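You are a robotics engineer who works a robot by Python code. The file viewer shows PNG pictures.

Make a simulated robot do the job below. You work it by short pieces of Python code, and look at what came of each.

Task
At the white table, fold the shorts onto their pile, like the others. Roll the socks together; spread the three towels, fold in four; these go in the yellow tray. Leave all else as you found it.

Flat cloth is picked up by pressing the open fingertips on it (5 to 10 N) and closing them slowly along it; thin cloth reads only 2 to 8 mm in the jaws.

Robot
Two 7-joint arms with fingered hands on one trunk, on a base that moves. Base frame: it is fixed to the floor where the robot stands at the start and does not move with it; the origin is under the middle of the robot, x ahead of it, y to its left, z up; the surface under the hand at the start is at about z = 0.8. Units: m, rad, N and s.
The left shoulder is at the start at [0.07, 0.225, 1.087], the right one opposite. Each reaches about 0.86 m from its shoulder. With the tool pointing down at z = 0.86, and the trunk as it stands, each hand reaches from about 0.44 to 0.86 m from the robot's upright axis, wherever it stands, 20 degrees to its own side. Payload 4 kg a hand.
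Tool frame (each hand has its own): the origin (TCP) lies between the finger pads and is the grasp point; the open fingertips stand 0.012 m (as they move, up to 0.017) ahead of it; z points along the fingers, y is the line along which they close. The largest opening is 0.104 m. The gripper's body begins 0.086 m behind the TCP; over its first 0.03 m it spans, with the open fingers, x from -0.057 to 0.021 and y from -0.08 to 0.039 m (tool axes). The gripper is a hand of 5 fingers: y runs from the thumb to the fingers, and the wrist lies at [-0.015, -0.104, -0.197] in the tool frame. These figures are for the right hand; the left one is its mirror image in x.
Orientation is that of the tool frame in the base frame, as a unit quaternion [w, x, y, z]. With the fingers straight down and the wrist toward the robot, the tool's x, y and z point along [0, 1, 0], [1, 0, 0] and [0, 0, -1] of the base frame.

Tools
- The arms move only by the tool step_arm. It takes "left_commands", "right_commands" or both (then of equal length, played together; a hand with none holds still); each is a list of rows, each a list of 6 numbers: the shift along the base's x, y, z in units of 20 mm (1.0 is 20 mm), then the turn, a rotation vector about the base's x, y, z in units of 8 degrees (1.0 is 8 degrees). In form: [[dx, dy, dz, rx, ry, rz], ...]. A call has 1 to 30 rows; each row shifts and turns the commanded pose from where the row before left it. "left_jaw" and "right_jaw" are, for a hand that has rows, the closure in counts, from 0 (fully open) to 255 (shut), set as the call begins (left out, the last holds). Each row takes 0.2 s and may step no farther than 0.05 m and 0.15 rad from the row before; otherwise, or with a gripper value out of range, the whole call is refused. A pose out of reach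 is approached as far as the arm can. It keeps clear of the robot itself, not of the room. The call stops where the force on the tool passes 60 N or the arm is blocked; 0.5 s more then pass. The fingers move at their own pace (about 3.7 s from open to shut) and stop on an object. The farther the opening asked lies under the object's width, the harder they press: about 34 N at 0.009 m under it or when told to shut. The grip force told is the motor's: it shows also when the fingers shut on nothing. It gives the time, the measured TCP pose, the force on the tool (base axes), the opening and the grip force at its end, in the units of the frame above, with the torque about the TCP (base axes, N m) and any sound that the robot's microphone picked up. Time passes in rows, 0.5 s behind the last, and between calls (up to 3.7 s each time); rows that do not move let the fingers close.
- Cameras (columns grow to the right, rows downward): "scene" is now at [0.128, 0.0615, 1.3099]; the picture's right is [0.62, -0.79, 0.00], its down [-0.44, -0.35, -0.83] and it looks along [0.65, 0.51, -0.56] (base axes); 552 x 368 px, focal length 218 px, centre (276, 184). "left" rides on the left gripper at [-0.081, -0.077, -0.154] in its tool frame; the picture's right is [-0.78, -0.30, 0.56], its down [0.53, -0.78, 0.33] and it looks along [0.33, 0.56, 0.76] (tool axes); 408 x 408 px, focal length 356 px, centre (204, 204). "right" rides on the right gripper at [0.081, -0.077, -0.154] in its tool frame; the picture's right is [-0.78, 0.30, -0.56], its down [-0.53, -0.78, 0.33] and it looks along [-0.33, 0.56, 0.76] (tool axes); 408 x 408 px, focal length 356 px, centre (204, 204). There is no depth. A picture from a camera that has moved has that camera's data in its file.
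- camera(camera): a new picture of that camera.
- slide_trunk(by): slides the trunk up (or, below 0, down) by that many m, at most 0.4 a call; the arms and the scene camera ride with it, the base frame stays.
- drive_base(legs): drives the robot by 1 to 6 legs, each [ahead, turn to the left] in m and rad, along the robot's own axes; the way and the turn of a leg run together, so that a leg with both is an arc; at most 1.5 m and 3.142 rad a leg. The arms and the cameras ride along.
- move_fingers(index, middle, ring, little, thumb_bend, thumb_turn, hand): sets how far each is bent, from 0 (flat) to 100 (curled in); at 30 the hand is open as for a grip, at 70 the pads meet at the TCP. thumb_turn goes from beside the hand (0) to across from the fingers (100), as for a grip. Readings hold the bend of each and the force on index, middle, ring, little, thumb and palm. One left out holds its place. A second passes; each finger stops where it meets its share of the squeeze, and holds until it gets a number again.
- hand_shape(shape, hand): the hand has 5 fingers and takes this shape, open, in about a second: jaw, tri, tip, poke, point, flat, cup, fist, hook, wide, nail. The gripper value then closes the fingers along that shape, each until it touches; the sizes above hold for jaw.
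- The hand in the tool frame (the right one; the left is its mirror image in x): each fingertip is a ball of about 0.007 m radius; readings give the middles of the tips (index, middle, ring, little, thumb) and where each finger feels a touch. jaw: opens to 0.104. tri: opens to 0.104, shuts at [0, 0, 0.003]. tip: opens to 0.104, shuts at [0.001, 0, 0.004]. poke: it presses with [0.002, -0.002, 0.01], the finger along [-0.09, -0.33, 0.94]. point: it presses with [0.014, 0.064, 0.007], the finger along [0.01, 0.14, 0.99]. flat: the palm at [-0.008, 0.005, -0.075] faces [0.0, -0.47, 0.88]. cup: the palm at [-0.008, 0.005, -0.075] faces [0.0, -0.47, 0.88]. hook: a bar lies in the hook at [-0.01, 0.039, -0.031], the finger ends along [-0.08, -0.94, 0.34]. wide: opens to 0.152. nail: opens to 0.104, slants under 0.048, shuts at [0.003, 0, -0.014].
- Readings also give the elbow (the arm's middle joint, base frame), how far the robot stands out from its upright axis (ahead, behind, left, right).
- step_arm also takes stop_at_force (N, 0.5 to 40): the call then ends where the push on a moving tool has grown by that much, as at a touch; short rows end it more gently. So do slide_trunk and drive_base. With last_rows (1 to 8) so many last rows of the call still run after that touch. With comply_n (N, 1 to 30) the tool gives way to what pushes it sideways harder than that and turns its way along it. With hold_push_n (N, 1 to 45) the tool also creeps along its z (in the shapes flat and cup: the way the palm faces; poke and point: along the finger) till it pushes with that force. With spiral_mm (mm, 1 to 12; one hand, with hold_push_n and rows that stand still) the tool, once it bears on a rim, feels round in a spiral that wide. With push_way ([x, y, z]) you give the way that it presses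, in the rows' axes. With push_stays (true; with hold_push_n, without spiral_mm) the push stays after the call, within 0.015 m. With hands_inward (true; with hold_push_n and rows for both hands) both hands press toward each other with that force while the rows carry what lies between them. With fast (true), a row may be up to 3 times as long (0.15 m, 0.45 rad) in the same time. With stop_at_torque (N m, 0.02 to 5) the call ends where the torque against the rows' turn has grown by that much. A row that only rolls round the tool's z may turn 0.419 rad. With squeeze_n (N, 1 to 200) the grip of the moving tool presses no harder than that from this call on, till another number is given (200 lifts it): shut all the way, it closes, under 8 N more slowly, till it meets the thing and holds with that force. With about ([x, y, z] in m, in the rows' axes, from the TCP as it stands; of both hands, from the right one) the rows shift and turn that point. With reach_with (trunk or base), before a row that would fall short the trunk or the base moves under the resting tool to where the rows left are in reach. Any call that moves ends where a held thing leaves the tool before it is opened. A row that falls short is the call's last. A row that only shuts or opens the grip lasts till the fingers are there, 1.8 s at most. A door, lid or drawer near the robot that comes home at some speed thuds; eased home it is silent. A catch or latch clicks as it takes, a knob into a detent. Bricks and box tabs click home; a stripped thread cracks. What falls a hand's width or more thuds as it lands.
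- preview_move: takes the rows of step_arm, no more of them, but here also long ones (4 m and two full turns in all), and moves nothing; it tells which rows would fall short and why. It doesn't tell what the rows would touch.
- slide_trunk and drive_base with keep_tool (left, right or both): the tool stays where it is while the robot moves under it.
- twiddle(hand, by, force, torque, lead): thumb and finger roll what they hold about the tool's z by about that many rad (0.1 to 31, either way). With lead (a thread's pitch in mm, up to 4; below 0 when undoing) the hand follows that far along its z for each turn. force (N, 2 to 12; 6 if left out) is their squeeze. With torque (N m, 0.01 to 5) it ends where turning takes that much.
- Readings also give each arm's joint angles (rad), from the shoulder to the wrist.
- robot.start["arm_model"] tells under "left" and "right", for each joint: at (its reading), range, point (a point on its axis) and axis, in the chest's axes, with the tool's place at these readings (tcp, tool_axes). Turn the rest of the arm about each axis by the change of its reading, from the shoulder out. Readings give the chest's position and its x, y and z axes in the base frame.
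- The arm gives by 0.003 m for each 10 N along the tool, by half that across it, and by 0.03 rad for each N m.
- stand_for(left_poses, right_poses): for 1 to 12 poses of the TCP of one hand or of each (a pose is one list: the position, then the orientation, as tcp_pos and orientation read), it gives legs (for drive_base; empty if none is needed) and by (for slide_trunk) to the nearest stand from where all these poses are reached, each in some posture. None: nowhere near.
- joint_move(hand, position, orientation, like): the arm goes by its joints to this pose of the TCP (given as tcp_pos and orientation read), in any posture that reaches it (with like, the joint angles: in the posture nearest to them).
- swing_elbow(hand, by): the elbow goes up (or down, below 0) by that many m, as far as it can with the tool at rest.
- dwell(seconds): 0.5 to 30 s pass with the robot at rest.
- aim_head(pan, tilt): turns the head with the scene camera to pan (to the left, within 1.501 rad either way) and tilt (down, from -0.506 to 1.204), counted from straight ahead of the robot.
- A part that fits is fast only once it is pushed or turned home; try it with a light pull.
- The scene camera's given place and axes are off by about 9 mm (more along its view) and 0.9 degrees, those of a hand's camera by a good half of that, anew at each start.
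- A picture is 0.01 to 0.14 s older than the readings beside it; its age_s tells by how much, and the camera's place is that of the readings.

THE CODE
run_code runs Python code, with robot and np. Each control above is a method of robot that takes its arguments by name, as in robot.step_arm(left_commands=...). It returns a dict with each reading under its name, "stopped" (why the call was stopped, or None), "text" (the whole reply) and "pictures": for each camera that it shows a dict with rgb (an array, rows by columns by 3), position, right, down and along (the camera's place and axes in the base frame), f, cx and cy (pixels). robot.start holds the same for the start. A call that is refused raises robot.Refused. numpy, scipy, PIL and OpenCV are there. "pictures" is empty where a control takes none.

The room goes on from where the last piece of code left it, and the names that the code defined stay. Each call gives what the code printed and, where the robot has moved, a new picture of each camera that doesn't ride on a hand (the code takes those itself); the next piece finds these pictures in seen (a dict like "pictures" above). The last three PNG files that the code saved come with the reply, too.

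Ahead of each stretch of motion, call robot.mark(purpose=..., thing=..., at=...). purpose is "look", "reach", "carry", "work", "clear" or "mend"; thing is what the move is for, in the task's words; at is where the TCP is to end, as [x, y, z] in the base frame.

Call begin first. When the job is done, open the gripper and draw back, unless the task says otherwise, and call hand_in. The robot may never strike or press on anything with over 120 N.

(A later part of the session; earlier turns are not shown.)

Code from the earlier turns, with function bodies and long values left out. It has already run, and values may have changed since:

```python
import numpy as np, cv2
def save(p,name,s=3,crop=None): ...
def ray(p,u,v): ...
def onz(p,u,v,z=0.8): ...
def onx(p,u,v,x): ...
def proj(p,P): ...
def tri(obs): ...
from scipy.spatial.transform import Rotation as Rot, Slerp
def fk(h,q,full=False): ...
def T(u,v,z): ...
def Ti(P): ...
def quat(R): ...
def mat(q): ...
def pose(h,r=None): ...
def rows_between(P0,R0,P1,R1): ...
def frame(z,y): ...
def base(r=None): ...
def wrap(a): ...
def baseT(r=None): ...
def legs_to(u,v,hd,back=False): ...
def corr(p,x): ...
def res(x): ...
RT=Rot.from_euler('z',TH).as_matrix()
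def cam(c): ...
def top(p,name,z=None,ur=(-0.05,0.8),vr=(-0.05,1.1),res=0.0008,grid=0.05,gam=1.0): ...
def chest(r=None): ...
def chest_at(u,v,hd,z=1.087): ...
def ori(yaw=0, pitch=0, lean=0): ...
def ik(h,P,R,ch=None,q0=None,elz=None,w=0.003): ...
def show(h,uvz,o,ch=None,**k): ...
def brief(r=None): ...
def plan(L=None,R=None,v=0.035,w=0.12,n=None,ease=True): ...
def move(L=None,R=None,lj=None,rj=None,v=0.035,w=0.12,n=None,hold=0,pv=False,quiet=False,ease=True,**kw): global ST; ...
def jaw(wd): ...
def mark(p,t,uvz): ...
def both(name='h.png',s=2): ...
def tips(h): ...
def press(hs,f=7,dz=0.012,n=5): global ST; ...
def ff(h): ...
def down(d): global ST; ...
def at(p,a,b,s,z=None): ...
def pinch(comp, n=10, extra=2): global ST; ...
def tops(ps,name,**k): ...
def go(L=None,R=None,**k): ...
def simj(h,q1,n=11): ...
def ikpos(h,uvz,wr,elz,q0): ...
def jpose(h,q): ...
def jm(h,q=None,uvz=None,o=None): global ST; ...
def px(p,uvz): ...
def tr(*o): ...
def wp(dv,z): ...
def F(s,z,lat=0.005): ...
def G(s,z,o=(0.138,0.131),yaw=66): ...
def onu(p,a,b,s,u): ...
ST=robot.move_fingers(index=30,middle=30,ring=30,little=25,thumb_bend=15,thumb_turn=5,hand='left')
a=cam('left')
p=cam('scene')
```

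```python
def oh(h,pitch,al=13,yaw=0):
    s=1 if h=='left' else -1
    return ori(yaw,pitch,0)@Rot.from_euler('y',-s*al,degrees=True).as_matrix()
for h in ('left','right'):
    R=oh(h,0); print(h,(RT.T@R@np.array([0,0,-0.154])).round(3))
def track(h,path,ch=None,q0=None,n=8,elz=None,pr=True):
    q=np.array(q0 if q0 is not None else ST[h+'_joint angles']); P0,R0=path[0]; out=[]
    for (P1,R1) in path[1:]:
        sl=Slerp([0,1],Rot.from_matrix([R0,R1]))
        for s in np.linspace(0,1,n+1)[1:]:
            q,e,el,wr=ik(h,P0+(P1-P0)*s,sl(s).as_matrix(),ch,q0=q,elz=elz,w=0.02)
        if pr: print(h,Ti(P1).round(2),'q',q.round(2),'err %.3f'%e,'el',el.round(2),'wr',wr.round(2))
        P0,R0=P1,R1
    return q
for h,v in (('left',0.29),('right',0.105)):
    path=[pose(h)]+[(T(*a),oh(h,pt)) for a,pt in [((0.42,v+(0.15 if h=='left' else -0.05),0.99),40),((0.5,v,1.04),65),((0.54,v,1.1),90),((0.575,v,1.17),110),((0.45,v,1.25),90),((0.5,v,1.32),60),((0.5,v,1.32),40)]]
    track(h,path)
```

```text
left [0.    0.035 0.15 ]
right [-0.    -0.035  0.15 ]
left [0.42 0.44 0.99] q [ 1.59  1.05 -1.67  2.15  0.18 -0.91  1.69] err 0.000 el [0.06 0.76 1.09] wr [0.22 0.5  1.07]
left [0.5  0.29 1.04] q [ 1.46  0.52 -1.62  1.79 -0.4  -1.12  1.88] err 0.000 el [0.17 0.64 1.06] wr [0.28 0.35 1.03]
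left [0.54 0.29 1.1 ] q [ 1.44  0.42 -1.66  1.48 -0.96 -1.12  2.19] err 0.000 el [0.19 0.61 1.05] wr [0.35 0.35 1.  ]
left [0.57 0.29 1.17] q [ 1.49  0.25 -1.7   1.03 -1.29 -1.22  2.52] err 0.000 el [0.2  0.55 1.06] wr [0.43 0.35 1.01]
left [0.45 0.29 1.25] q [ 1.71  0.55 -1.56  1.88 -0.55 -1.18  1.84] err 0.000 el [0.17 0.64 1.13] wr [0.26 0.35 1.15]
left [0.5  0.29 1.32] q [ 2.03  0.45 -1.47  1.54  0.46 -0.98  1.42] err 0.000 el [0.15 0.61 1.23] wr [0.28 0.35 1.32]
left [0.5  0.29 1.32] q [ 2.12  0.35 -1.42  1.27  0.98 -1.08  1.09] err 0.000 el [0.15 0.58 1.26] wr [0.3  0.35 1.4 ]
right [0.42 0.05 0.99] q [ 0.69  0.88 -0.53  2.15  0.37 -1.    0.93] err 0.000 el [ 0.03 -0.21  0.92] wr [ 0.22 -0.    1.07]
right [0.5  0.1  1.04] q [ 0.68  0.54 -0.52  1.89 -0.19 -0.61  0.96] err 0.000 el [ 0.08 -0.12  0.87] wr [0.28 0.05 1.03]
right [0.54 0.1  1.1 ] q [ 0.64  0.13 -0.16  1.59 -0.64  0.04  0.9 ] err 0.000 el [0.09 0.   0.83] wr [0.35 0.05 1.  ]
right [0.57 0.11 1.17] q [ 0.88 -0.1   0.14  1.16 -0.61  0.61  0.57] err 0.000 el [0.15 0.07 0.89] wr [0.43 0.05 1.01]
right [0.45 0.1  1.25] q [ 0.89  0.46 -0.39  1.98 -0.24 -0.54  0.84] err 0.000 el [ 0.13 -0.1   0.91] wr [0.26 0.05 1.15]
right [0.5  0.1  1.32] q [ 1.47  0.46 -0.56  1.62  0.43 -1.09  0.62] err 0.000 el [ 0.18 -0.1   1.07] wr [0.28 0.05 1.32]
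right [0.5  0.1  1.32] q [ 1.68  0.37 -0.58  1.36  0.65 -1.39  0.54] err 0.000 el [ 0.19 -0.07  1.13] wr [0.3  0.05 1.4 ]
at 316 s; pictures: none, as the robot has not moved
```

```python
def jac(h,q):
    p,Q,_=fk(h,q,True); J=np.zeros((6,7))
    for i in range(7):
        d=q.copy(); d[i]+=1e-5; p1,Q1,_=fk(h,d,True)
        J[:3,i]=(p1-p)/1e-5; J[3:,i]=Rot.from_matrix(Q1@Q.T).as_rotvec()/1e-5
    return p,Q,J
def track2(h,path,ch=None,q0=None,n=15,W=None,pr=True,lam=1e-4):
    c,C=ch or chest(); q=np.array(q0 if q0 is not None else ST[h+'_joint angles'],float); W=np.ones(7) if W is None else np.array(W,float)
    p,Q,pts=fk(h,q,True); P0,R0=C@p+c,C@Q; out=[]; mz=9
    for (P1,R1) in path:
        sl=Slerp([0,1],Rot.from_matrix([R0,R1]))
        for s in np.linspace(0,1,n+1)[1:]:
            Pt=C.T@(P0+(P1-P0)*s-c); Rt=C.T@sl(s).as_matrix()
            for it in range(2):
                p,Q,J=jac(h,q); e=np.r_[Pt-p,Rot.from_matrix(Rt@Q.T).as_rotvec()]
                Jw=J*W; q=q+W*(Jw.T@np.linalg.solve(Jw@Jw.T+lam*np.eye(6),e))
            p,Q,pts=fk(h,q,True); mz=min(mz,(C@pts[3]+c)[2])
        if pr: print(h,Ti(P1).round(2),'q',q.round(2),'err %.3f'%np.linalg.norm(p-Pt),'el',Ti(C@pts[3]+c).round(2),'wr',Ti(C@pts[5]+c).round(2),'minel %.2f'%mz)
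        P0,R0=P1,R1; out.append(q.copy())
    return out
ch=chest_at(-0.38,0.27,1.33,1.084)
def PP(l): return [(T(*a),ori(*o) if not isinstance(o,np.ndarray) else o) for a,o in l]
print('obs [0.18 1.1 -0.52 2.26 0.1 -0.34 0.92] [-0.43 0.94 -0.09 2.25 -0.15 -0.03 0.92] [0.86 0.89 -0.74 2.13 1.06 -1.38 0.4]')
track2('right',PP([((0.1322,0.116,0.8734),(33.5,45,0)),((0.0748,0.0792,0.8252),(33.5,50,0)),((0.066,0.073,0.872),(33.5,32,0)),((0.1209,0.1105,0.8749),(33.5,0,0))]),ch,[0.86,1.01,-0.97,2.13,0.97,-1.13,0.46])
print('obs [0.54 1.67 -0.42 2.3 1.19 -0.72 0.63]')
track2('right',PP([((0.14,0.06,0.95),(45,10,0)),((0.11,-0.03,0.98),(18,20,0))]),ch,[1.01,0.71,-0.78,1.81,1.42,-1.41,-0.29])
print('obs [1.59 1.24 -1.84 1.18 1.08 -0.03 0.6]')
track2('left',PP([((0.42,0.52,0.985),(-38,24,0)),((0.49,0.78,0.985),(0,32,0)),((0.508,0.845,0.93),(5,38,0))]),None,[1.79,0.6,-1.8,1.76,2.01,-0.51,-0.33])
print('obs [1.12 0.19 -1.33 1.9 0.64 -1.48 0.99]')
track2('right',PP([((0.09,0.335,0.90),(30,1,0)),((0.074,0.383,0.823),(33.5,0,0))]),ch,[1.21,0.89,-0.91,1.99,1.04,-1.42,0.65]);
```

```text
obs [0.18 1.1 -0.52 2.26 0.1 -0.34 0.92] [-0.43 0.94 -0.09 2.25 -0.15 -0.03 0.92] [0.86 0.89 -0.74 2.13 1.06 -1.38 0.4]
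right [0.13 0.12 0.87] q [ 0.19  1.09 -0.54  2.26  0.08 -0.35  0.94] err 0.000 el [-0.25 -0.24  0.93] wr [-0.04 -0.01  0.94] minel 0.93
right [0.07 0.08 0.83] q [-0.42  0.94 -0.1   2.25 -0.18 -0.03  0.95] err 0.000 el [-0.36 -0.22  0.9 ] wr [-0.1  -0.05  0.87] minel 0.90
right [0.07 0.07 0.87] q [-0.12  1.45 -0.26  2.44  0.23 -0.4   1.05] err 0.000 el [-0.28 -0.28  1.04] wr [-0.09 -0.05  0.98] minel 0.90
right [0.12 0.11 0.87] q [ 0.88  0.89 -0.77  2.12  1.05 -1.38  0.42] err 0.000 el [-0.12 -0.2   0.96] wr [0.04 0.04 1.07] minel 0.90
obs [0.54 1.67 -0.42 2.3 1.19 -0.72 0.63]
right [0.14 0.06 0.95] q [ 0.87  1.04 -0.55  2.03  1.41 -1.24  0.01] err 0.000 el [-0.15 -0.23  0.98] wr [ 0.05 -0.05  1.13] minel 0.96
right [ 0.11 -0.03  0.98] q [ 0.51  1.65 -0.37  2.29  1.2  -0.74  0.62] err 0.000 el [-0.29 -0.28  1.11] wr [-0.04 -0.1   1.13] minel 0.96
obs [1.59 1.24 -1.84 1.18 1.08 -0.03 0.6]
left [0.42 0.52 0.98] q [ 1.91  1.18 -1.9   1.76  1.92 -0.48 -0.24] err 0.000 el [0.02 0.79 1.13] wr [0.29 0.64 1.12] minel 1.13
left [0.49 0.78 0.98] q [ 1.93  1.28 -2.03  1.39  1.45 -0.28  0.27] err 0.000 el [-0.01  0.8   1.12] wr [0.3  0.79 1.1 ] minel 1.12
left [0.51 0.84 0.93] q [ 1.67  1.24 -1.96  1.18  1.59 -0.01  0.13] err 0.002 el [0.   0.79 1.1 ] wr [0.3  0.84 1.02] minel 1.10
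obs [1.12 0.19 -1.33 1.9 0.64 -1.48 0.99]
right [0.09 0.34 0.9 ] q [ 1.23  0.29 -1.19  2.    0.79 -1.61  0.98] err 0.000 el [ 0.   -0.02  0.98] wr [0.   0.27 1.1 ] minel 0.98
right [0.07 0.38 0.82] q [ 1.12  0.19 -1.34  1.9   0.64 -1.49  0.99] err 0.000 el [-0.01  0.01  0.95] wr [-0.    0.31  1.02] minel 0.95
at 316 s; pictures: none, as the robot has not moved
```

```python
def pair(c,z,pitch,half=0.093,yaw=0,al=13):
    d=np.array([-np.sin(np.radians(yaw)),np.cos(np.radians(yaw))])
    return {h:((c[0]+s*half*d[0],c[1]+s*half*d[1],z),oh(h,pitch,al,yaw)) for h,s in (('left',1),('right',-1))}
def simp(W,ch=None,q=None,pr=True):
    o={}
    for h in ('left','right'):
        o[h]=track2(h,PP([w[h] for w in W]),ch,None if q is None else q[h],pr=pr)[-1]
    return o
vc=0.197
W=[{'left':((0.40,0.5,0.99),ori(-20,35,0)),'right':((0.37,0.03,1.0),ori(12,35,0))},pair((0.47,vc),1.04,68),pair((0.53,vc),1.10,95),pair((0.58,vc),1.15,110)]
q1=simp(W)
```

```text
left [0.4  0.5  0.99] q [ 1.77  1.27 -1.78  2.11  0.57 -0.53  1.14] err 0.000 el [-0.01  0.8   1.11] wr [0.22 0.58 1.09] minel 1.10
left [0.47 0.29 1.04] q [ 1.35  0.55 -1.54  1.89 -0.51 -1.17  1.81] err 0.000 el [0.16 0.65 1.03] wr [0.26 0.35 1.01] minel 1.03
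left [0.53 0.29 1.1 ] q [ 1.35  0.42 -1.57  1.46 -1.12 -1.12  2.2 ] err 0.000 el [0.18 0.61 1.02] wr [0.35 0.35 0.98] minel 1.02
left [0.58 0.29 1.15] q [ 1.41  0.23 -1.61  0.98 -1.4  -1.19  2.55] err 0.000 el [0.2  0.54 1.04] wr [0.44 0.35 0.99] minel 1.02
right [0.37 0.03 1.  ] q [ 0.72  1.07 -0.49  2.28  0.6  -1.08  0.78] err 0.000 el [ 0.01 -0.24  0.96] wr [ 0.18 -0.03  1.1 ] minel 0.96
right [0.47 0.1  1.04] q [ 0.56  0.53 -0.45  2.   -0.26 -0.6   0.95] err 0.000 el [ 0.05 -0.12  0.85] wr [0.26 0.05 1.01] minel 0.85
right [0.53 0.1  1.1 ] q [ 0.6   0.04 -0.05  1.57 -0.71  0.2   0.86] err 0.000 el [0.08 0.03 0.82] wr [0.35 0.05 0.98] minel 0.82
right [0.58 0.1  1.15] q [ 0.87 -0.12  0.19  1.11 -0.65  0.68  0.56] err 0.000 el [0.15 0.08 0.89] wr [0.44 0.05 0.99] minel 0.82
at 316 s; pictures: none, as the robot has not moved
```

```python
def swiv(h,q,dz,ch=None):
    c,C=ch or chest(); q=np.array(q,float); p0,Q0,pts=fk(h,q,True); z0=(C@pts[3])[2]; z=z0
    for i in range(400):
        p,Q,J=jac(h,q); n=np.linalg.svd(J)[2][-1]
        g=((C@fk(h,q+1e-3*n,True)[2][3])[2]-z)/1e-3
        if abs(g)<0.005: break
        q=q+0.02*n*np.sign(g)*np.sign(dz); p,Q,J=jac(h,q); q=q+np.linalg.pinv(J)@np.r_[p0-p,Rot.from_matrix(Q0@Q.T).as_rotvec()]
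        z=(C@fk(h,q,True)[2][3])[2]
        if abs(z-z0)>=abs(dz): break
    return q
for dz in (0.06,0.1,0.14):
    qr=swiv('right',ST['right_joint angles'],dz); print(dz,qr.round(2))
    track2('right',PP([w['right'] for w in W]),None,qr)
```

```text
0.06 [ 0.19  1.81 -0.14  2.31  1.16 -0.59  0.76]
right [0.37 0.03 1.  ] q [-0.7   2.    0.64  2.28  0.35 -0.71  1.63] err 0.000 el [-0.01 -0.26  1.18] wr [ 0.18 -0.03  1.1 ] minel 1.14
right [0.47 0.1  1.04] q [-1.29  2.29  1.    2.   -0.55 -1.11  2.28] err 0.000 el [ 0.11 -0.2   1.13] wr [0.26 0.05 1.01] minel 1.13
right [0.53 0.1  1.1 ] q [-1.43  2.47  1.04  1.57 -1.   -1.29  2.55] err 0.000 el [ 0.15 -0.15  1.11] wr [0.35 0.05 0.98] minel 1.11
right [0.58 0.1  1.15] q [-1.49  2.67  1.07  1.11 -1.16 -1.37  2.77] err 0.000 el [ 0.18 -0.1   1.1 ] wr [0.44 0.05 0.99] minel 1.10
0.1 [ 0.13  1.93 -0.14  2.31  1.12 -0.47  0.87]
right [0.37 0.03 1.  ] q [-0.69  2.    0.63  2.28  0.34 -0.71  1.64] err 0.000 el [-0.01 -0.26  1.18] wr [ 0.18 -0.03  1.1 ] minel 1.17
right [0.47 0.1  1.04] q [-1.29  2.29  0.99  2.   -0.54 -1.11  2.29] err 0.000 el [ 0.11 -0.2   1.13] wr [0.26 0.05 1.01] minel 1.13
right [0.53 0.1  1.1 ] q [-1.43  2.47  1.03  1.57 -1.   -1.3   2.55] err 0.000 el [ 0.15 -0.15  1.11] wr [0.35 0.05 0.98] minel 1.11
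right [0.58 0.1  1.15] q [-1.49  2.67  1.06  1.11 -1.15 -1.37  2.77] err 0.000 el [ 0.18 -0.1   1.1 ] wr [0.44 0.05 0.99] minel 1.10
0.14 [ 0.08  2.07 -0.17  2.31  1.01 -0.35  1.04]
right [0.37 0.03 1.  ] q [-0.67  2.01  0.6   2.28  0.33 -0.7   1.66] err 0.000 el [-0.01 -0.26  1.19] wr [ 0.18 -0.03  1.1 ] minel 1.18
right [0.47 0.1  1.04] q [-1.27  2.3   0.97  2.   -0.54 -1.12  2.3 ] err 0.000 el [ 0.11 -0.2   1.14] wr [0.26 0.05 1.01] minel 1.14
right [0.53 0.1  1.1 ] q [-1.42  2.48  1.02  1.57 -0.99 -1.3   2.56] err 0.000 el [ 0.15 -0.15  1.11] wr [0.35 0.05 0.98] minel 1.11
right [0.58 0.1  1.15] q [-1.48  2.67  1.05  1.11 -1.14 -1.38  2.78] err 0.000 el [ 0.18 -0.09  1.1 ] wr [0.44 0.05 0.99] minel 1.10
at 316 s; pictures: none, as the robot has not moved
```

```python
W[0]={'left':((0.41,0.43,1.0),oh('left',42,8,-12)),'right':((0.41,0.06,1.0),oh('right',42,8,5))}
q1=simp(W[:1])
qr=swiv('right',q1['right'],0.15); print(qr.round(2), Ti(chest()[1]@fk('right',qr,True)[2][3]+chest()[0]).round(2))
q2=simp(W[1:],None,{'left':q1['left'],'right':qr})
vs=0.26
W2=[pair((0.50,vc),1.18,95),pair((0.38,0.22),1.26,70),pair((0.27,vs),1.30,50),pair((0.56,vs),1.275,50),pair((0.44,vs),1.17,50)]
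q3=simp(W2,None,q2)
```

```text
left [0.41 0.43 1.  ] q [ 1.63  1.1  -1.69  2.16  0.18 -0.73  1.59] err 0.000 el [0.05 0.77 1.1 ] wr [0.22 0.51 1.07] minel 1.10
right [0.41 0.06 1.  ] q [ 0.69  0.89 -0.52  2.19  0.37 -1.01  0.87] err 0.000 el [ 0.03 -0.21  0.92] wr [0.21 0.   1.07] minel 0.92
[ 1.54  1.16 -1.57  2.19  0.22 -0.85  1.52] [ 0.03 -0.26  1.08]
left [0.47 0.29 1.04] q [ 1.41  0.55 -1.6   1.89 -0.49 -1.19  1.85] err 0.000 el [0.17 0.65 1.04] wr [0.26 0.35 1.01] minel 1.04
left [0.53 0.29 1.1 ] q [ 1.39  0.42 -1.64  1.46 -1.08 -1.16  2.22] err 0.000 el [0.18 0.61 1.03] wr [0.35 0.35 0.98] minel 1.03
left [0.58 0.29 1.15] q [ 1.44  0.22 -1.67  0.98 -1.35 -1.22  2.55] err 0.000 el [0.2  0.54 1.04] wr [0.44 0.35 0.99] minel 1.03
right [0.47 0.1  1.04] q [ 1.3   0.94 -1.46  2.   -0.56 -0.91  1.91] err 0.000 el [ 0.09 -0.21  1.03] wr [0.26 0.05 1.01] minel 1.03
right [0.53 0.1  1.1 ] q [ 1.24  0.74 -1.41  1.57 -1.29 -0.94  2.38] err 0.000 el [ 0.13 -0.17  1.  ] wr [0.35 0.05 0.98] minel 1.00
right [0.58 0.1  1.15] q [ 1.34  0.52 -1.45  1.11 -1.6  -1.08  2.71] err 0.000 el [ 0.17 -0.11  1.02] wr [0.44 0.05 0.99] minel 1.00
left [0.5  0.29 1.18] q [ 1.5   0.49 -1.56  1.65 -0.91 -1.12  2.04] err 0.000 el [0.18 0.63 1.07] wr [0.32 0.35 1.06] minel 1.05
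left [0.38 0.31 1.26] q [ 1.83  0.66 -1.35  2.15  0.11 -1.32  1.54] err 0.000 el [0.14 0.68 1.16] wr [0.17 0.37 1.23] minel 1.05
left [0.27 0.35 1.3 ] q [ 2.1   0.75 -1.09  2.23  0.92 -1.57  1.39] err 0.000 el [0.09 0.7  1.23] wr [0.06 0.41 1.34] minel 1.05
left [0.56 0.35 1.27] q [ 1.85  0.48 -1.28  1.34  0.65 -0.88  1.08] err 0.000 el [0.17 0.62 1.18] wr [0.35 0.41 1.32] minel 1.05
left [0.44 0.35 1.17] q [ 1.68  0.73 -1.29  2.01  0.4  -1.16  1.4 ] err 0.000 el [0.13 0.7  1.12] wr [0.23 0.41 1.21] minel 1.05
right [0.5  0.1  1.18] q [ 1.35  0.82 -1.34  1.75 -1.06 -0.87  2.17] err 0.000 el [ 0.12 -0.19  1.03] wr [0.32 0.05 1.06] minel 1.02
right [0.38 0.13 1.26] q [ 1.8   0.94 -1.31  2.22  0.19 -1.11  1.48] err 0.000 el [ 0.09 -0.22  1.13] wr [0.17 0.07 1.23] minel 1.02
right [0.27 0.17 1.3 ] q [ 2.16  0.77 -1.14  2.22  0.94 -1.54  1.39] err 0.000 el [ 0.09 -0.18  1.23] wr [0.06 0.11 1.34] minel 1.02
right [0.56 0.17 1.27] q [ 1.89  0.5  -1.34  1.34  0.68 -0.87  1.08] err 0.000 el [ 0.16 -0.1   1.18] wr [0.35 0.11 1.32] minel 1.02
right [0.44 0.17 1.17] q [ 1.74  0.76 -1.35  2.01  0.42 -1.15  1.41] err 0.000 el [ 0.13 -0.17  1.13] wr [0.23 0.11 1.21] minel 1.02
at 316 s; pictures: none, as the robot has not moved
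```

```python
def gop(W,**k): go(L=[w['left'] for w in W],R=[w['right'] for w in W],**k)
mark('reach','towels',(0.58,0.29,1.15))
gop(W[:1],lj=jaw(0.095),rj=jaw(0.095),v=0.04,quiet=True)
ST=robot.swing_elbow(hand='right',by=0.16); brief()
a,b=both('h.png',2); p=cam('scene'); save(p,'s.png',5,(130,0,410,80))
```

```text
t 321.3 stopped None base [-0.189  0.276  0.357] chest z 1.0876
  left tcp [0.4101 0.4309 0.998 ] F [-1.5 -0.   2.1] w 0.0949 gf 0.0 ff [0.0, 0.0, 0.1, 0.0, 0.1, 0.0] el [0.05 0.79 1.1 ] q [ 1.65  1.1  -1.72  2.16  0.17 -0.73  1.61]
  right tcp [0.4112 0.0619 0.9981] F [0.5 1.4 3.4] w 0.0949 gf 0.1 ff [0.0, 0.1, 0.1, 0.0, 0.0, 0.1] el [ 0.04 -0.24  1.09] q [ 1.58  1.15 -1.63  2.19  0.2  -0.85  1.55]
at 321 s; pictures: scene, h.png, s.png
```

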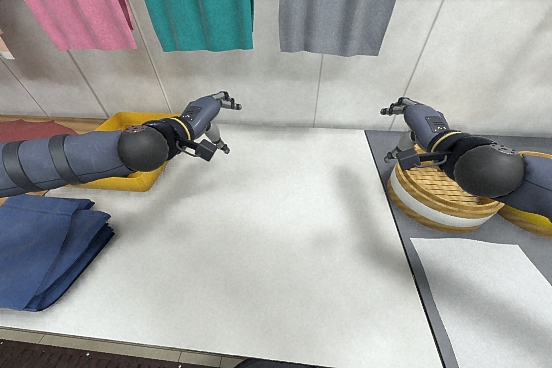

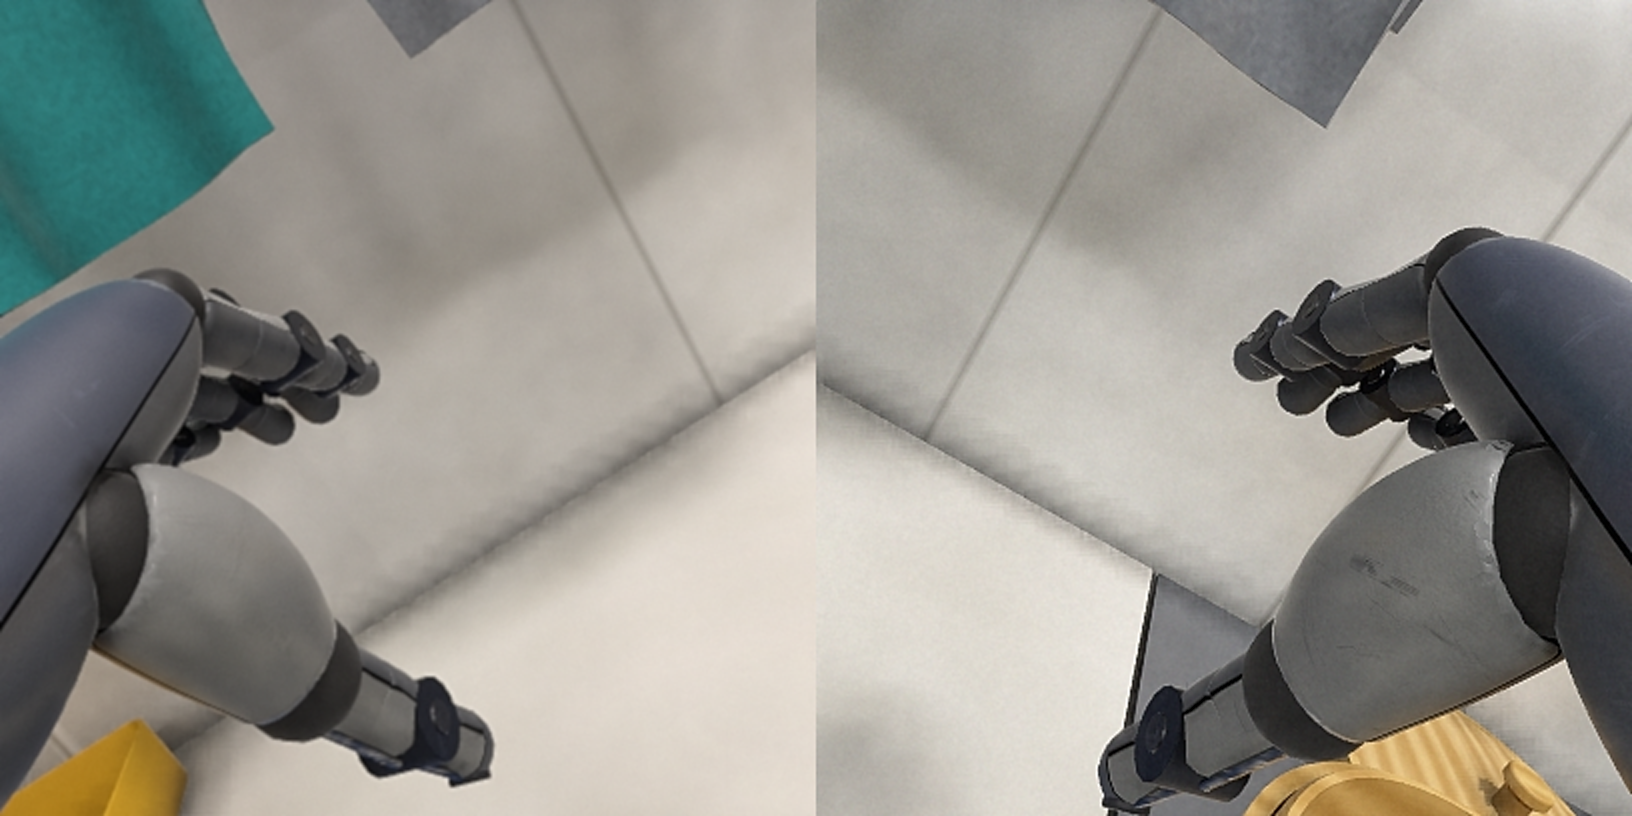

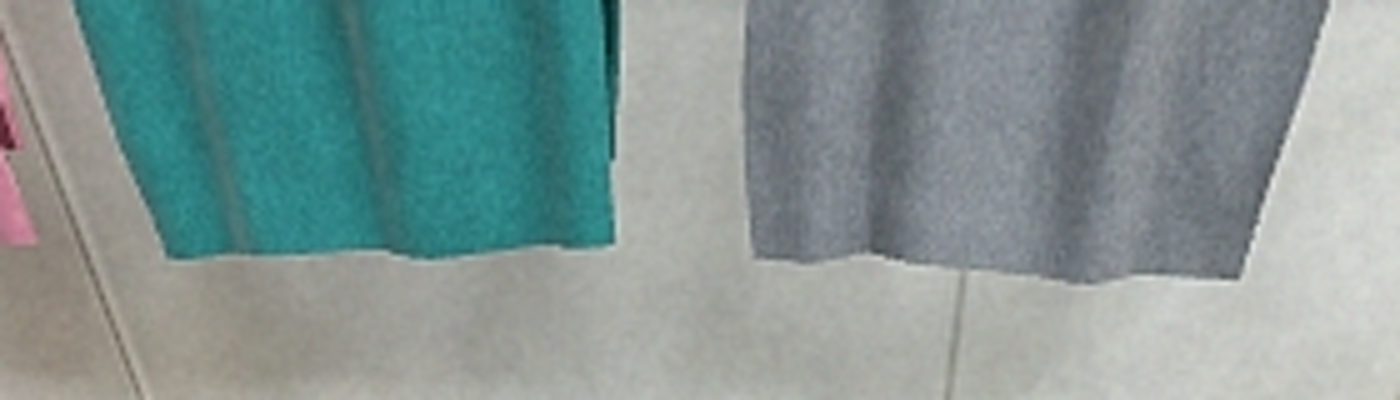

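```python
print('grey L',tr((p,650+753,258,5),(a,411,59,2)))
print('grey R',tr((p,650+1241,280,5),(b,1326-816,128,2)))
print('teal R',tr((p,650+615,244,5),(a,274,129,2)))
def onp(p,x,y,s,axis,val):
    o,d=ray(p,x/s,y/s); ot=Ti(o); dt=RT.T@d; return (ot+dt*(val-ot[axis])/dt[axis]).round(3)
print('back R',onp(b,1395-816,34,2,1,0.07),onp(b,1395-816,34,2,0,0.60))
for x,y in [(753,258),(810,264),(870,254),(960,268),(1085,285),(1140,275),(1241,280)]: print(onp(p,650+x,y,5,2,1.12))
```

```text
grey L (array([0.581, 0.324, 1.12 ]), np.float64(1.9))
grey R (array([0.585, 0.082, 1.114]), np.float64(0.3))
teal R (array([0.579, 0.395, 1.126]), np.float64(1.5))
back R [0.708 0.07  1.196] [0.6   0.078 1.164]
[0.584 0.326 1.12 ]
[0.575 0.296 1.12 ]
[0.594 0.267 1.12 ]
[0.573 0.222 1.12 ]
[0.549 0.164 1.12 ]
[0.567 0.136 1.12 ]
[0.562 0.089 1.12 ]
at 321 s; pictures: none, as the robot has not moved
```

```python
def hem(Lp,Rp,du,dz,pitch): return {'left':((Lp[0]+du,Lp[1],Lp[2]+dz),oh('left',pitch)),'right':((Rp[0]+du,Rp[1],Rp[2]+dz),oh('right',pitch))}
Lp=(0.577,0.297,1.12); Rp=(0.585,0.109,1.114)
W=[hem(Lp,Rp,-0.11,-0.08,68),hem(Lp,Rp,-0.05,-0.025,95),hem(Lp,Rp,0.006,0.018,110),hem(Lp,Rp,0.004,0.066,110)]
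gop(W,v=0.025,w=0.12)
a,b=both('h.png',2); p=cam('scene'); save(p,'s.png',5,(200,0,480,160))
print(tips('left').round(3),tips('right').round(3))
```

```text
t 325.1 stopped None base [-0.189  0.276  0.471] chest z 1.0859
  left tcp [0.5823 0.2975 1.1862] F [-0.8  0.4  3.2] w 0.0949 gf 0.0 ff [0.1, 0.1, 0.0, 0.0, 0.0, 0.0] el [0.2  0.56 1.06] q [ 1.52  0.26 -1.69  1.01 -1.29 -1.18  2.55]
  right tcp [0.5886 0.1088 1.1809] F [1.3 4.3 3.8] w 0.0949 gf 0.1 ff [0.0, 0.1, 0.0, 0.1, 0.0, 0.0] el [ 0.18 -0.09  1.04] q [ 1.41  0.5  -1.49  1.08 -1.54 -1.06  2.71]
  >> left joints allow a turn about the tool's z of: [2.443, -2.618]
  >> right joints allow a turn about the tool's z of: [4.014, -2.793]
[[0.567 0.291 1.238]
 [0.569 0.307 1.239]
 [0.569 0.324 1.24 ]
 [0.558 0.344 1.235]
 [0.604 0.297 1.136]] [[0.571 0.116 1.233]
 [0.576 0.099 1.233]
 [0.576 0.082 1.235]
 [0.563 0.063 1.228]
 [0.611 0.11  1.129]]
at 326 s; pictures: scene, h.png, s.png
```

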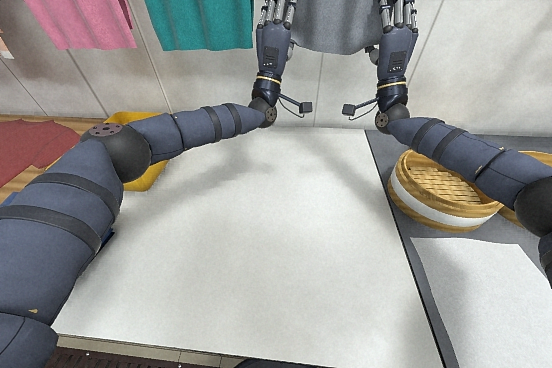

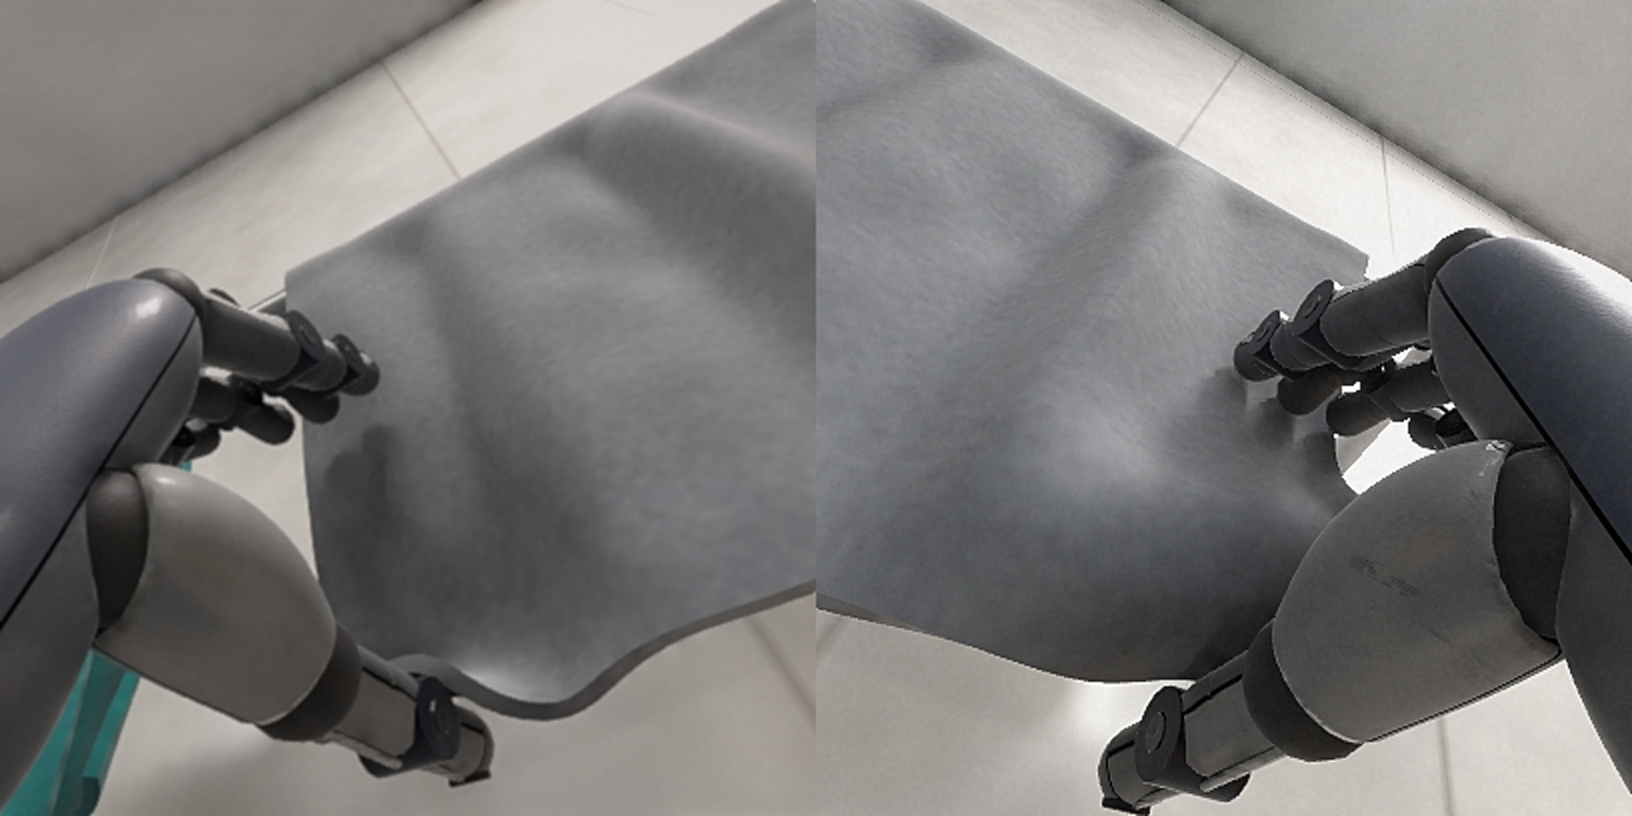

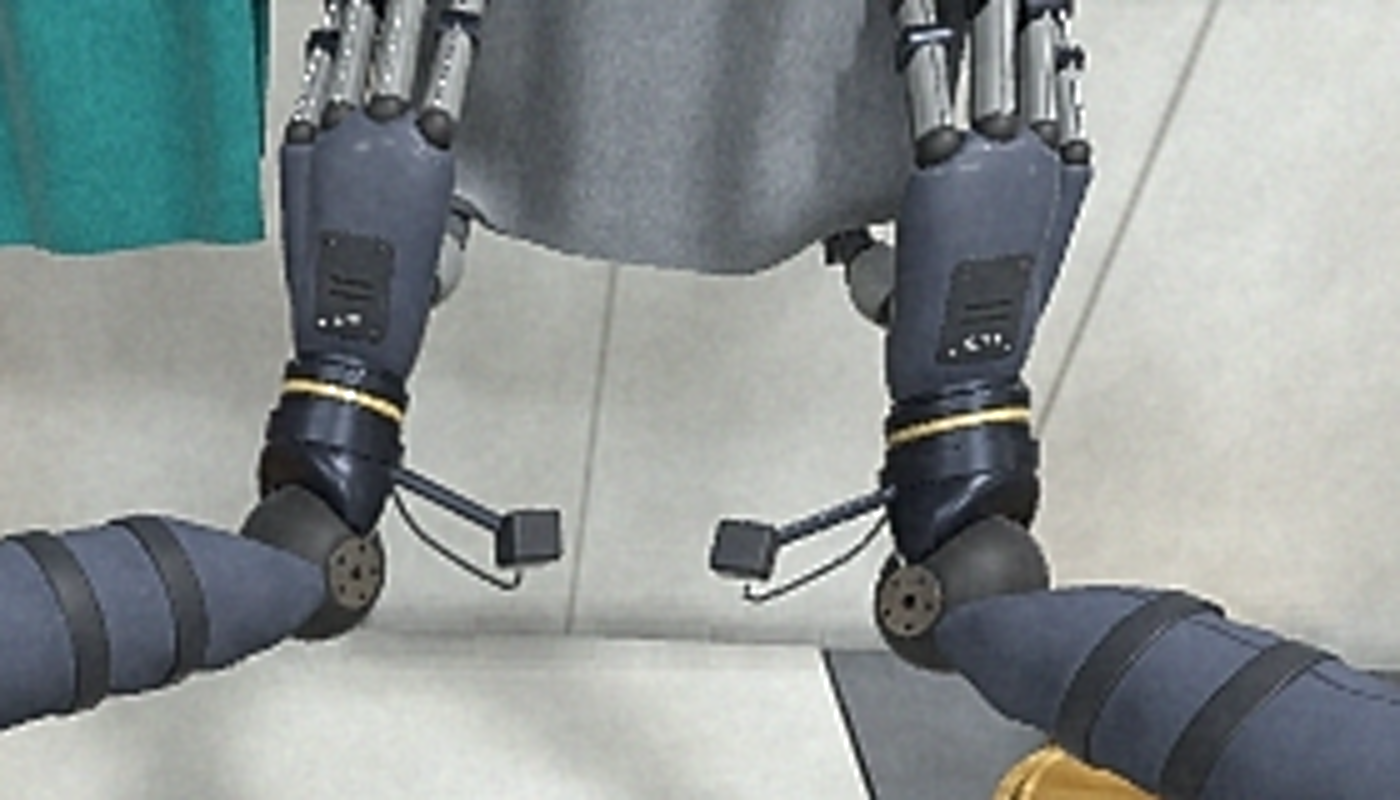

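```python
gop([hem(Lp,Rp,0.004,0.026,110)],lj=255,rj=255,n=14,ease=False,hold=3)
a,b=both('h.png',2)
```

```text
t 330.9 stopped None base [-0.189  0.276  0.471] chest z 1.0859
  left tcp [0.5793 0.2963 1.1463] F [-1.   0.2  2.8] w 0.0 gf 33.7 ff [0.1, 0.0, 0.0, 0.1, 0.1, 0.0] el [0.2  0.56 1.04] q [ 1.45  0.24 -1.7   0.98 -1.33 -1.25  2.56]
  right tcp [0.5891 0.1086 1.1397] F [1.5 6.3 3.6] w 0.0 gf 34.1 ff [0.0, 0.0, 0.0, 0.1, 0.1, 0.0] el [ 0.18 -0.08  1.02] q [ 1.35  0.48 -1.5   1.04 -1.58 -1.13  2.74]
  >> left joints allow a turn about the tool's z of: [2.443, -2.443]
  >> right joints allow a turn about the tool's z of: [4.189, -4.712]
at 331 s; pictures: scene, h.png
```

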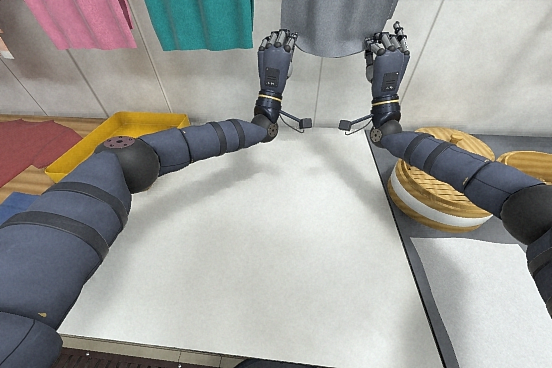

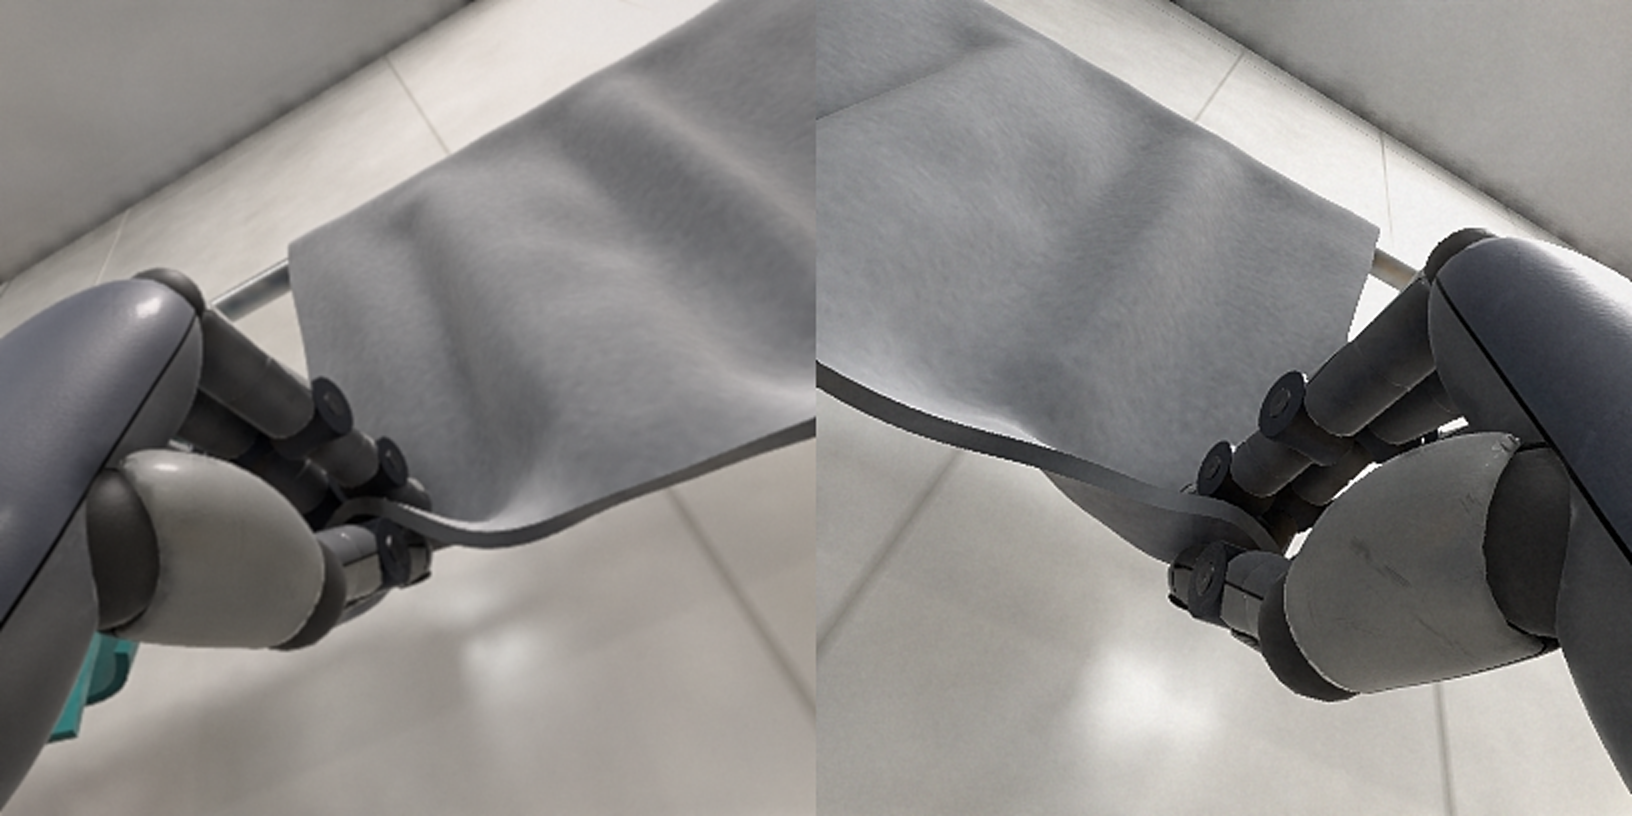

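```python
mark('carry','towels',(0.26,0.36,1.30))
W=[pair((0.51,0.205),1.175,96,0.0955),pair((0.39,0.225),1.25,72,0.096),pair((0.26,0.255),1.305,50,0.096)]
gop(W,v=0.025,w=0.1,hold=3)
a,b=both('h.png',2); p=cam('scene'); save(p,'s.png',2)
```

```text
t 335.7 stopped None base [-0.189  0.276  0.471] chest z 1.0849
  left tcp [0.2596 0.3509 1.3054] F [-0.4 -1.1  1.7] w 0.0 gf 33.7 ff [0.1, 0.0, 0.1, 0.0, 0.1, 0.0] el [0.09 0.71 1.23] q [ 2.16  0.75 -1.11  2.22  0.96 -1.57  1.4 ]
  right tcp [0.2598 0.159  1.305 ] F [0.8 1.9 1.9] w 0.0 gf 34.3 ff [0.1, 0.0, 0.1, 0.0, 0.0, 0.0] el [ 0.06 -0.18  1.24] q [ 2.26  0.82 -1.21  2.23  1.02 -1.49  1.4 ]
  >> left joints allow a turn about the tool's z of: [4.189, -1.92]
  >> right joints allow a turn about the tool's z of: [1.745, -4.014]
at 338 s; pictures: scene, h.png, s.png
```

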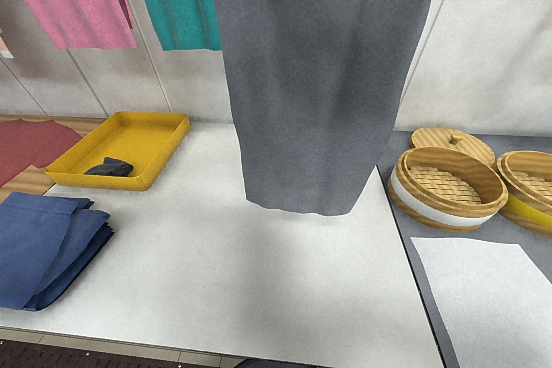

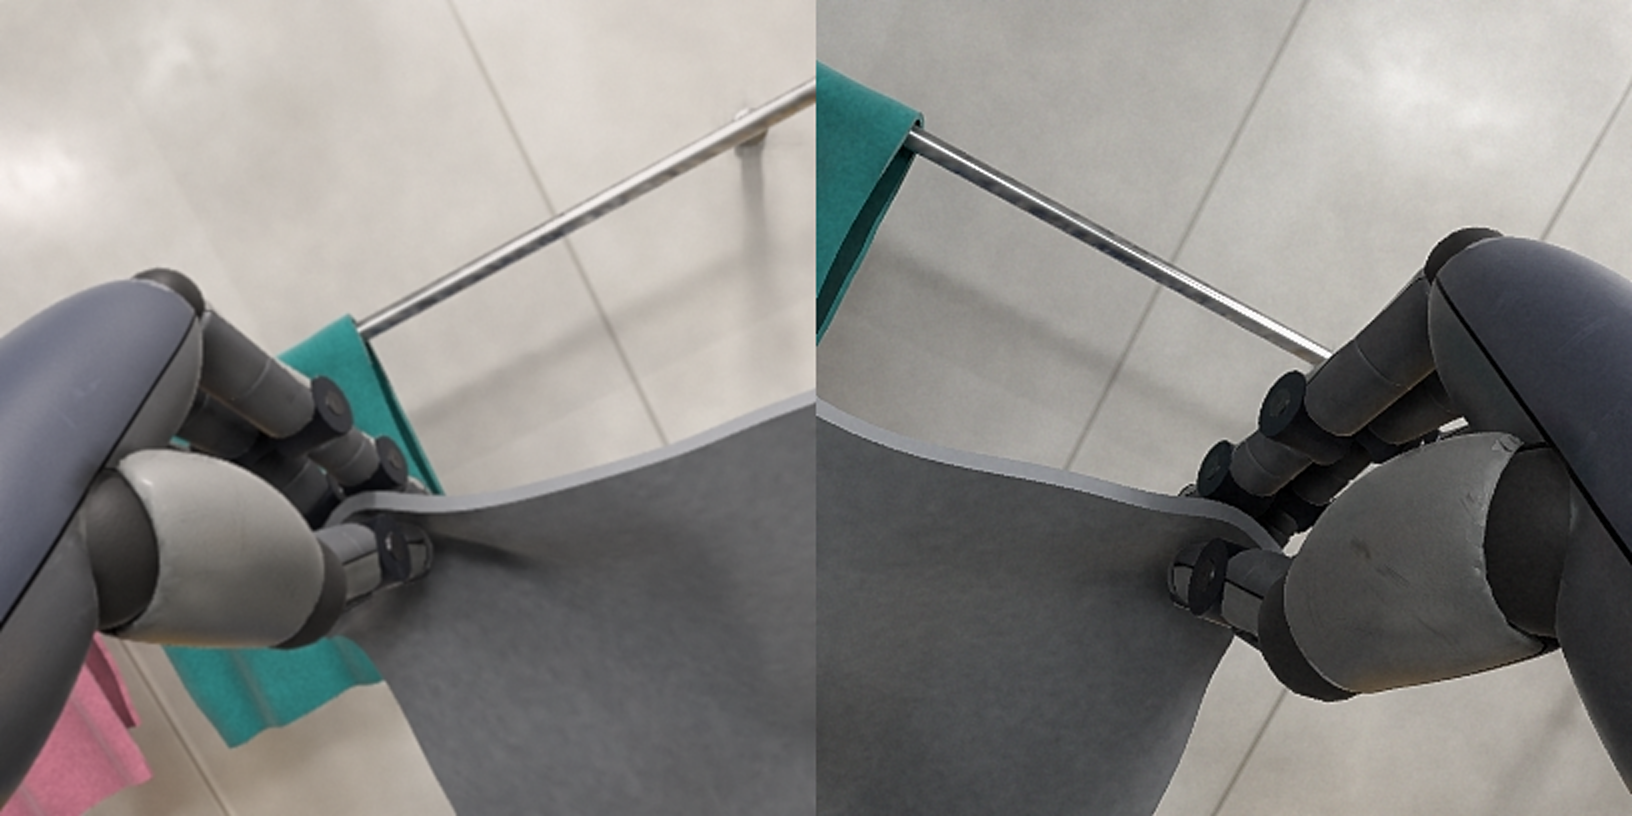

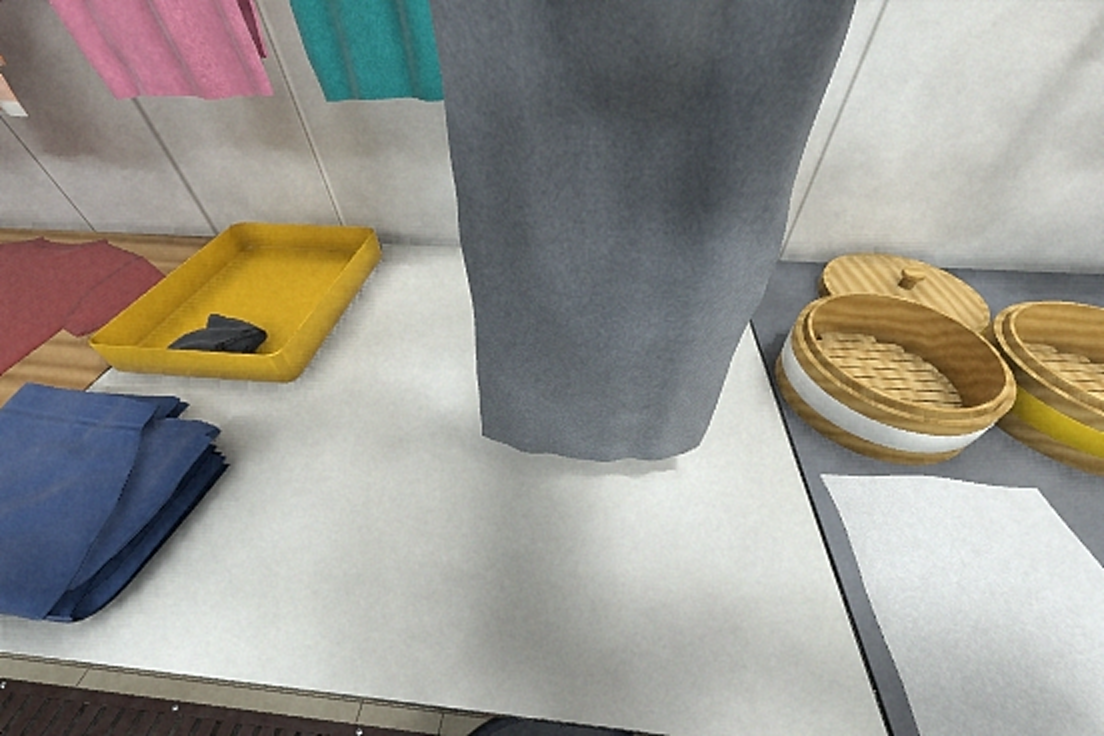

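```python
for x,y in [(482,435),(560,455),(640,461),(699,450)]: print(onp(p,x,y,2,0,0.267))
print('rail',tr((a,362,328,2),(b,912-816,138,2)))
p2=cam('scene'); print(np.abs(p2['rgb'].astype(int)-p['rgb']).mean())
```

```text
[0.267 0.398 0.83 ]
[0.267 0.3   0.798]
[0.267 0.198 0.799]
[0.267 0.132 0.833]
rail (array([0.576, 0.38 , 1.36 ]), np.float64(0.8))
4.267101843100189
at 342 s; pictures: none, as the robot has not moved
```

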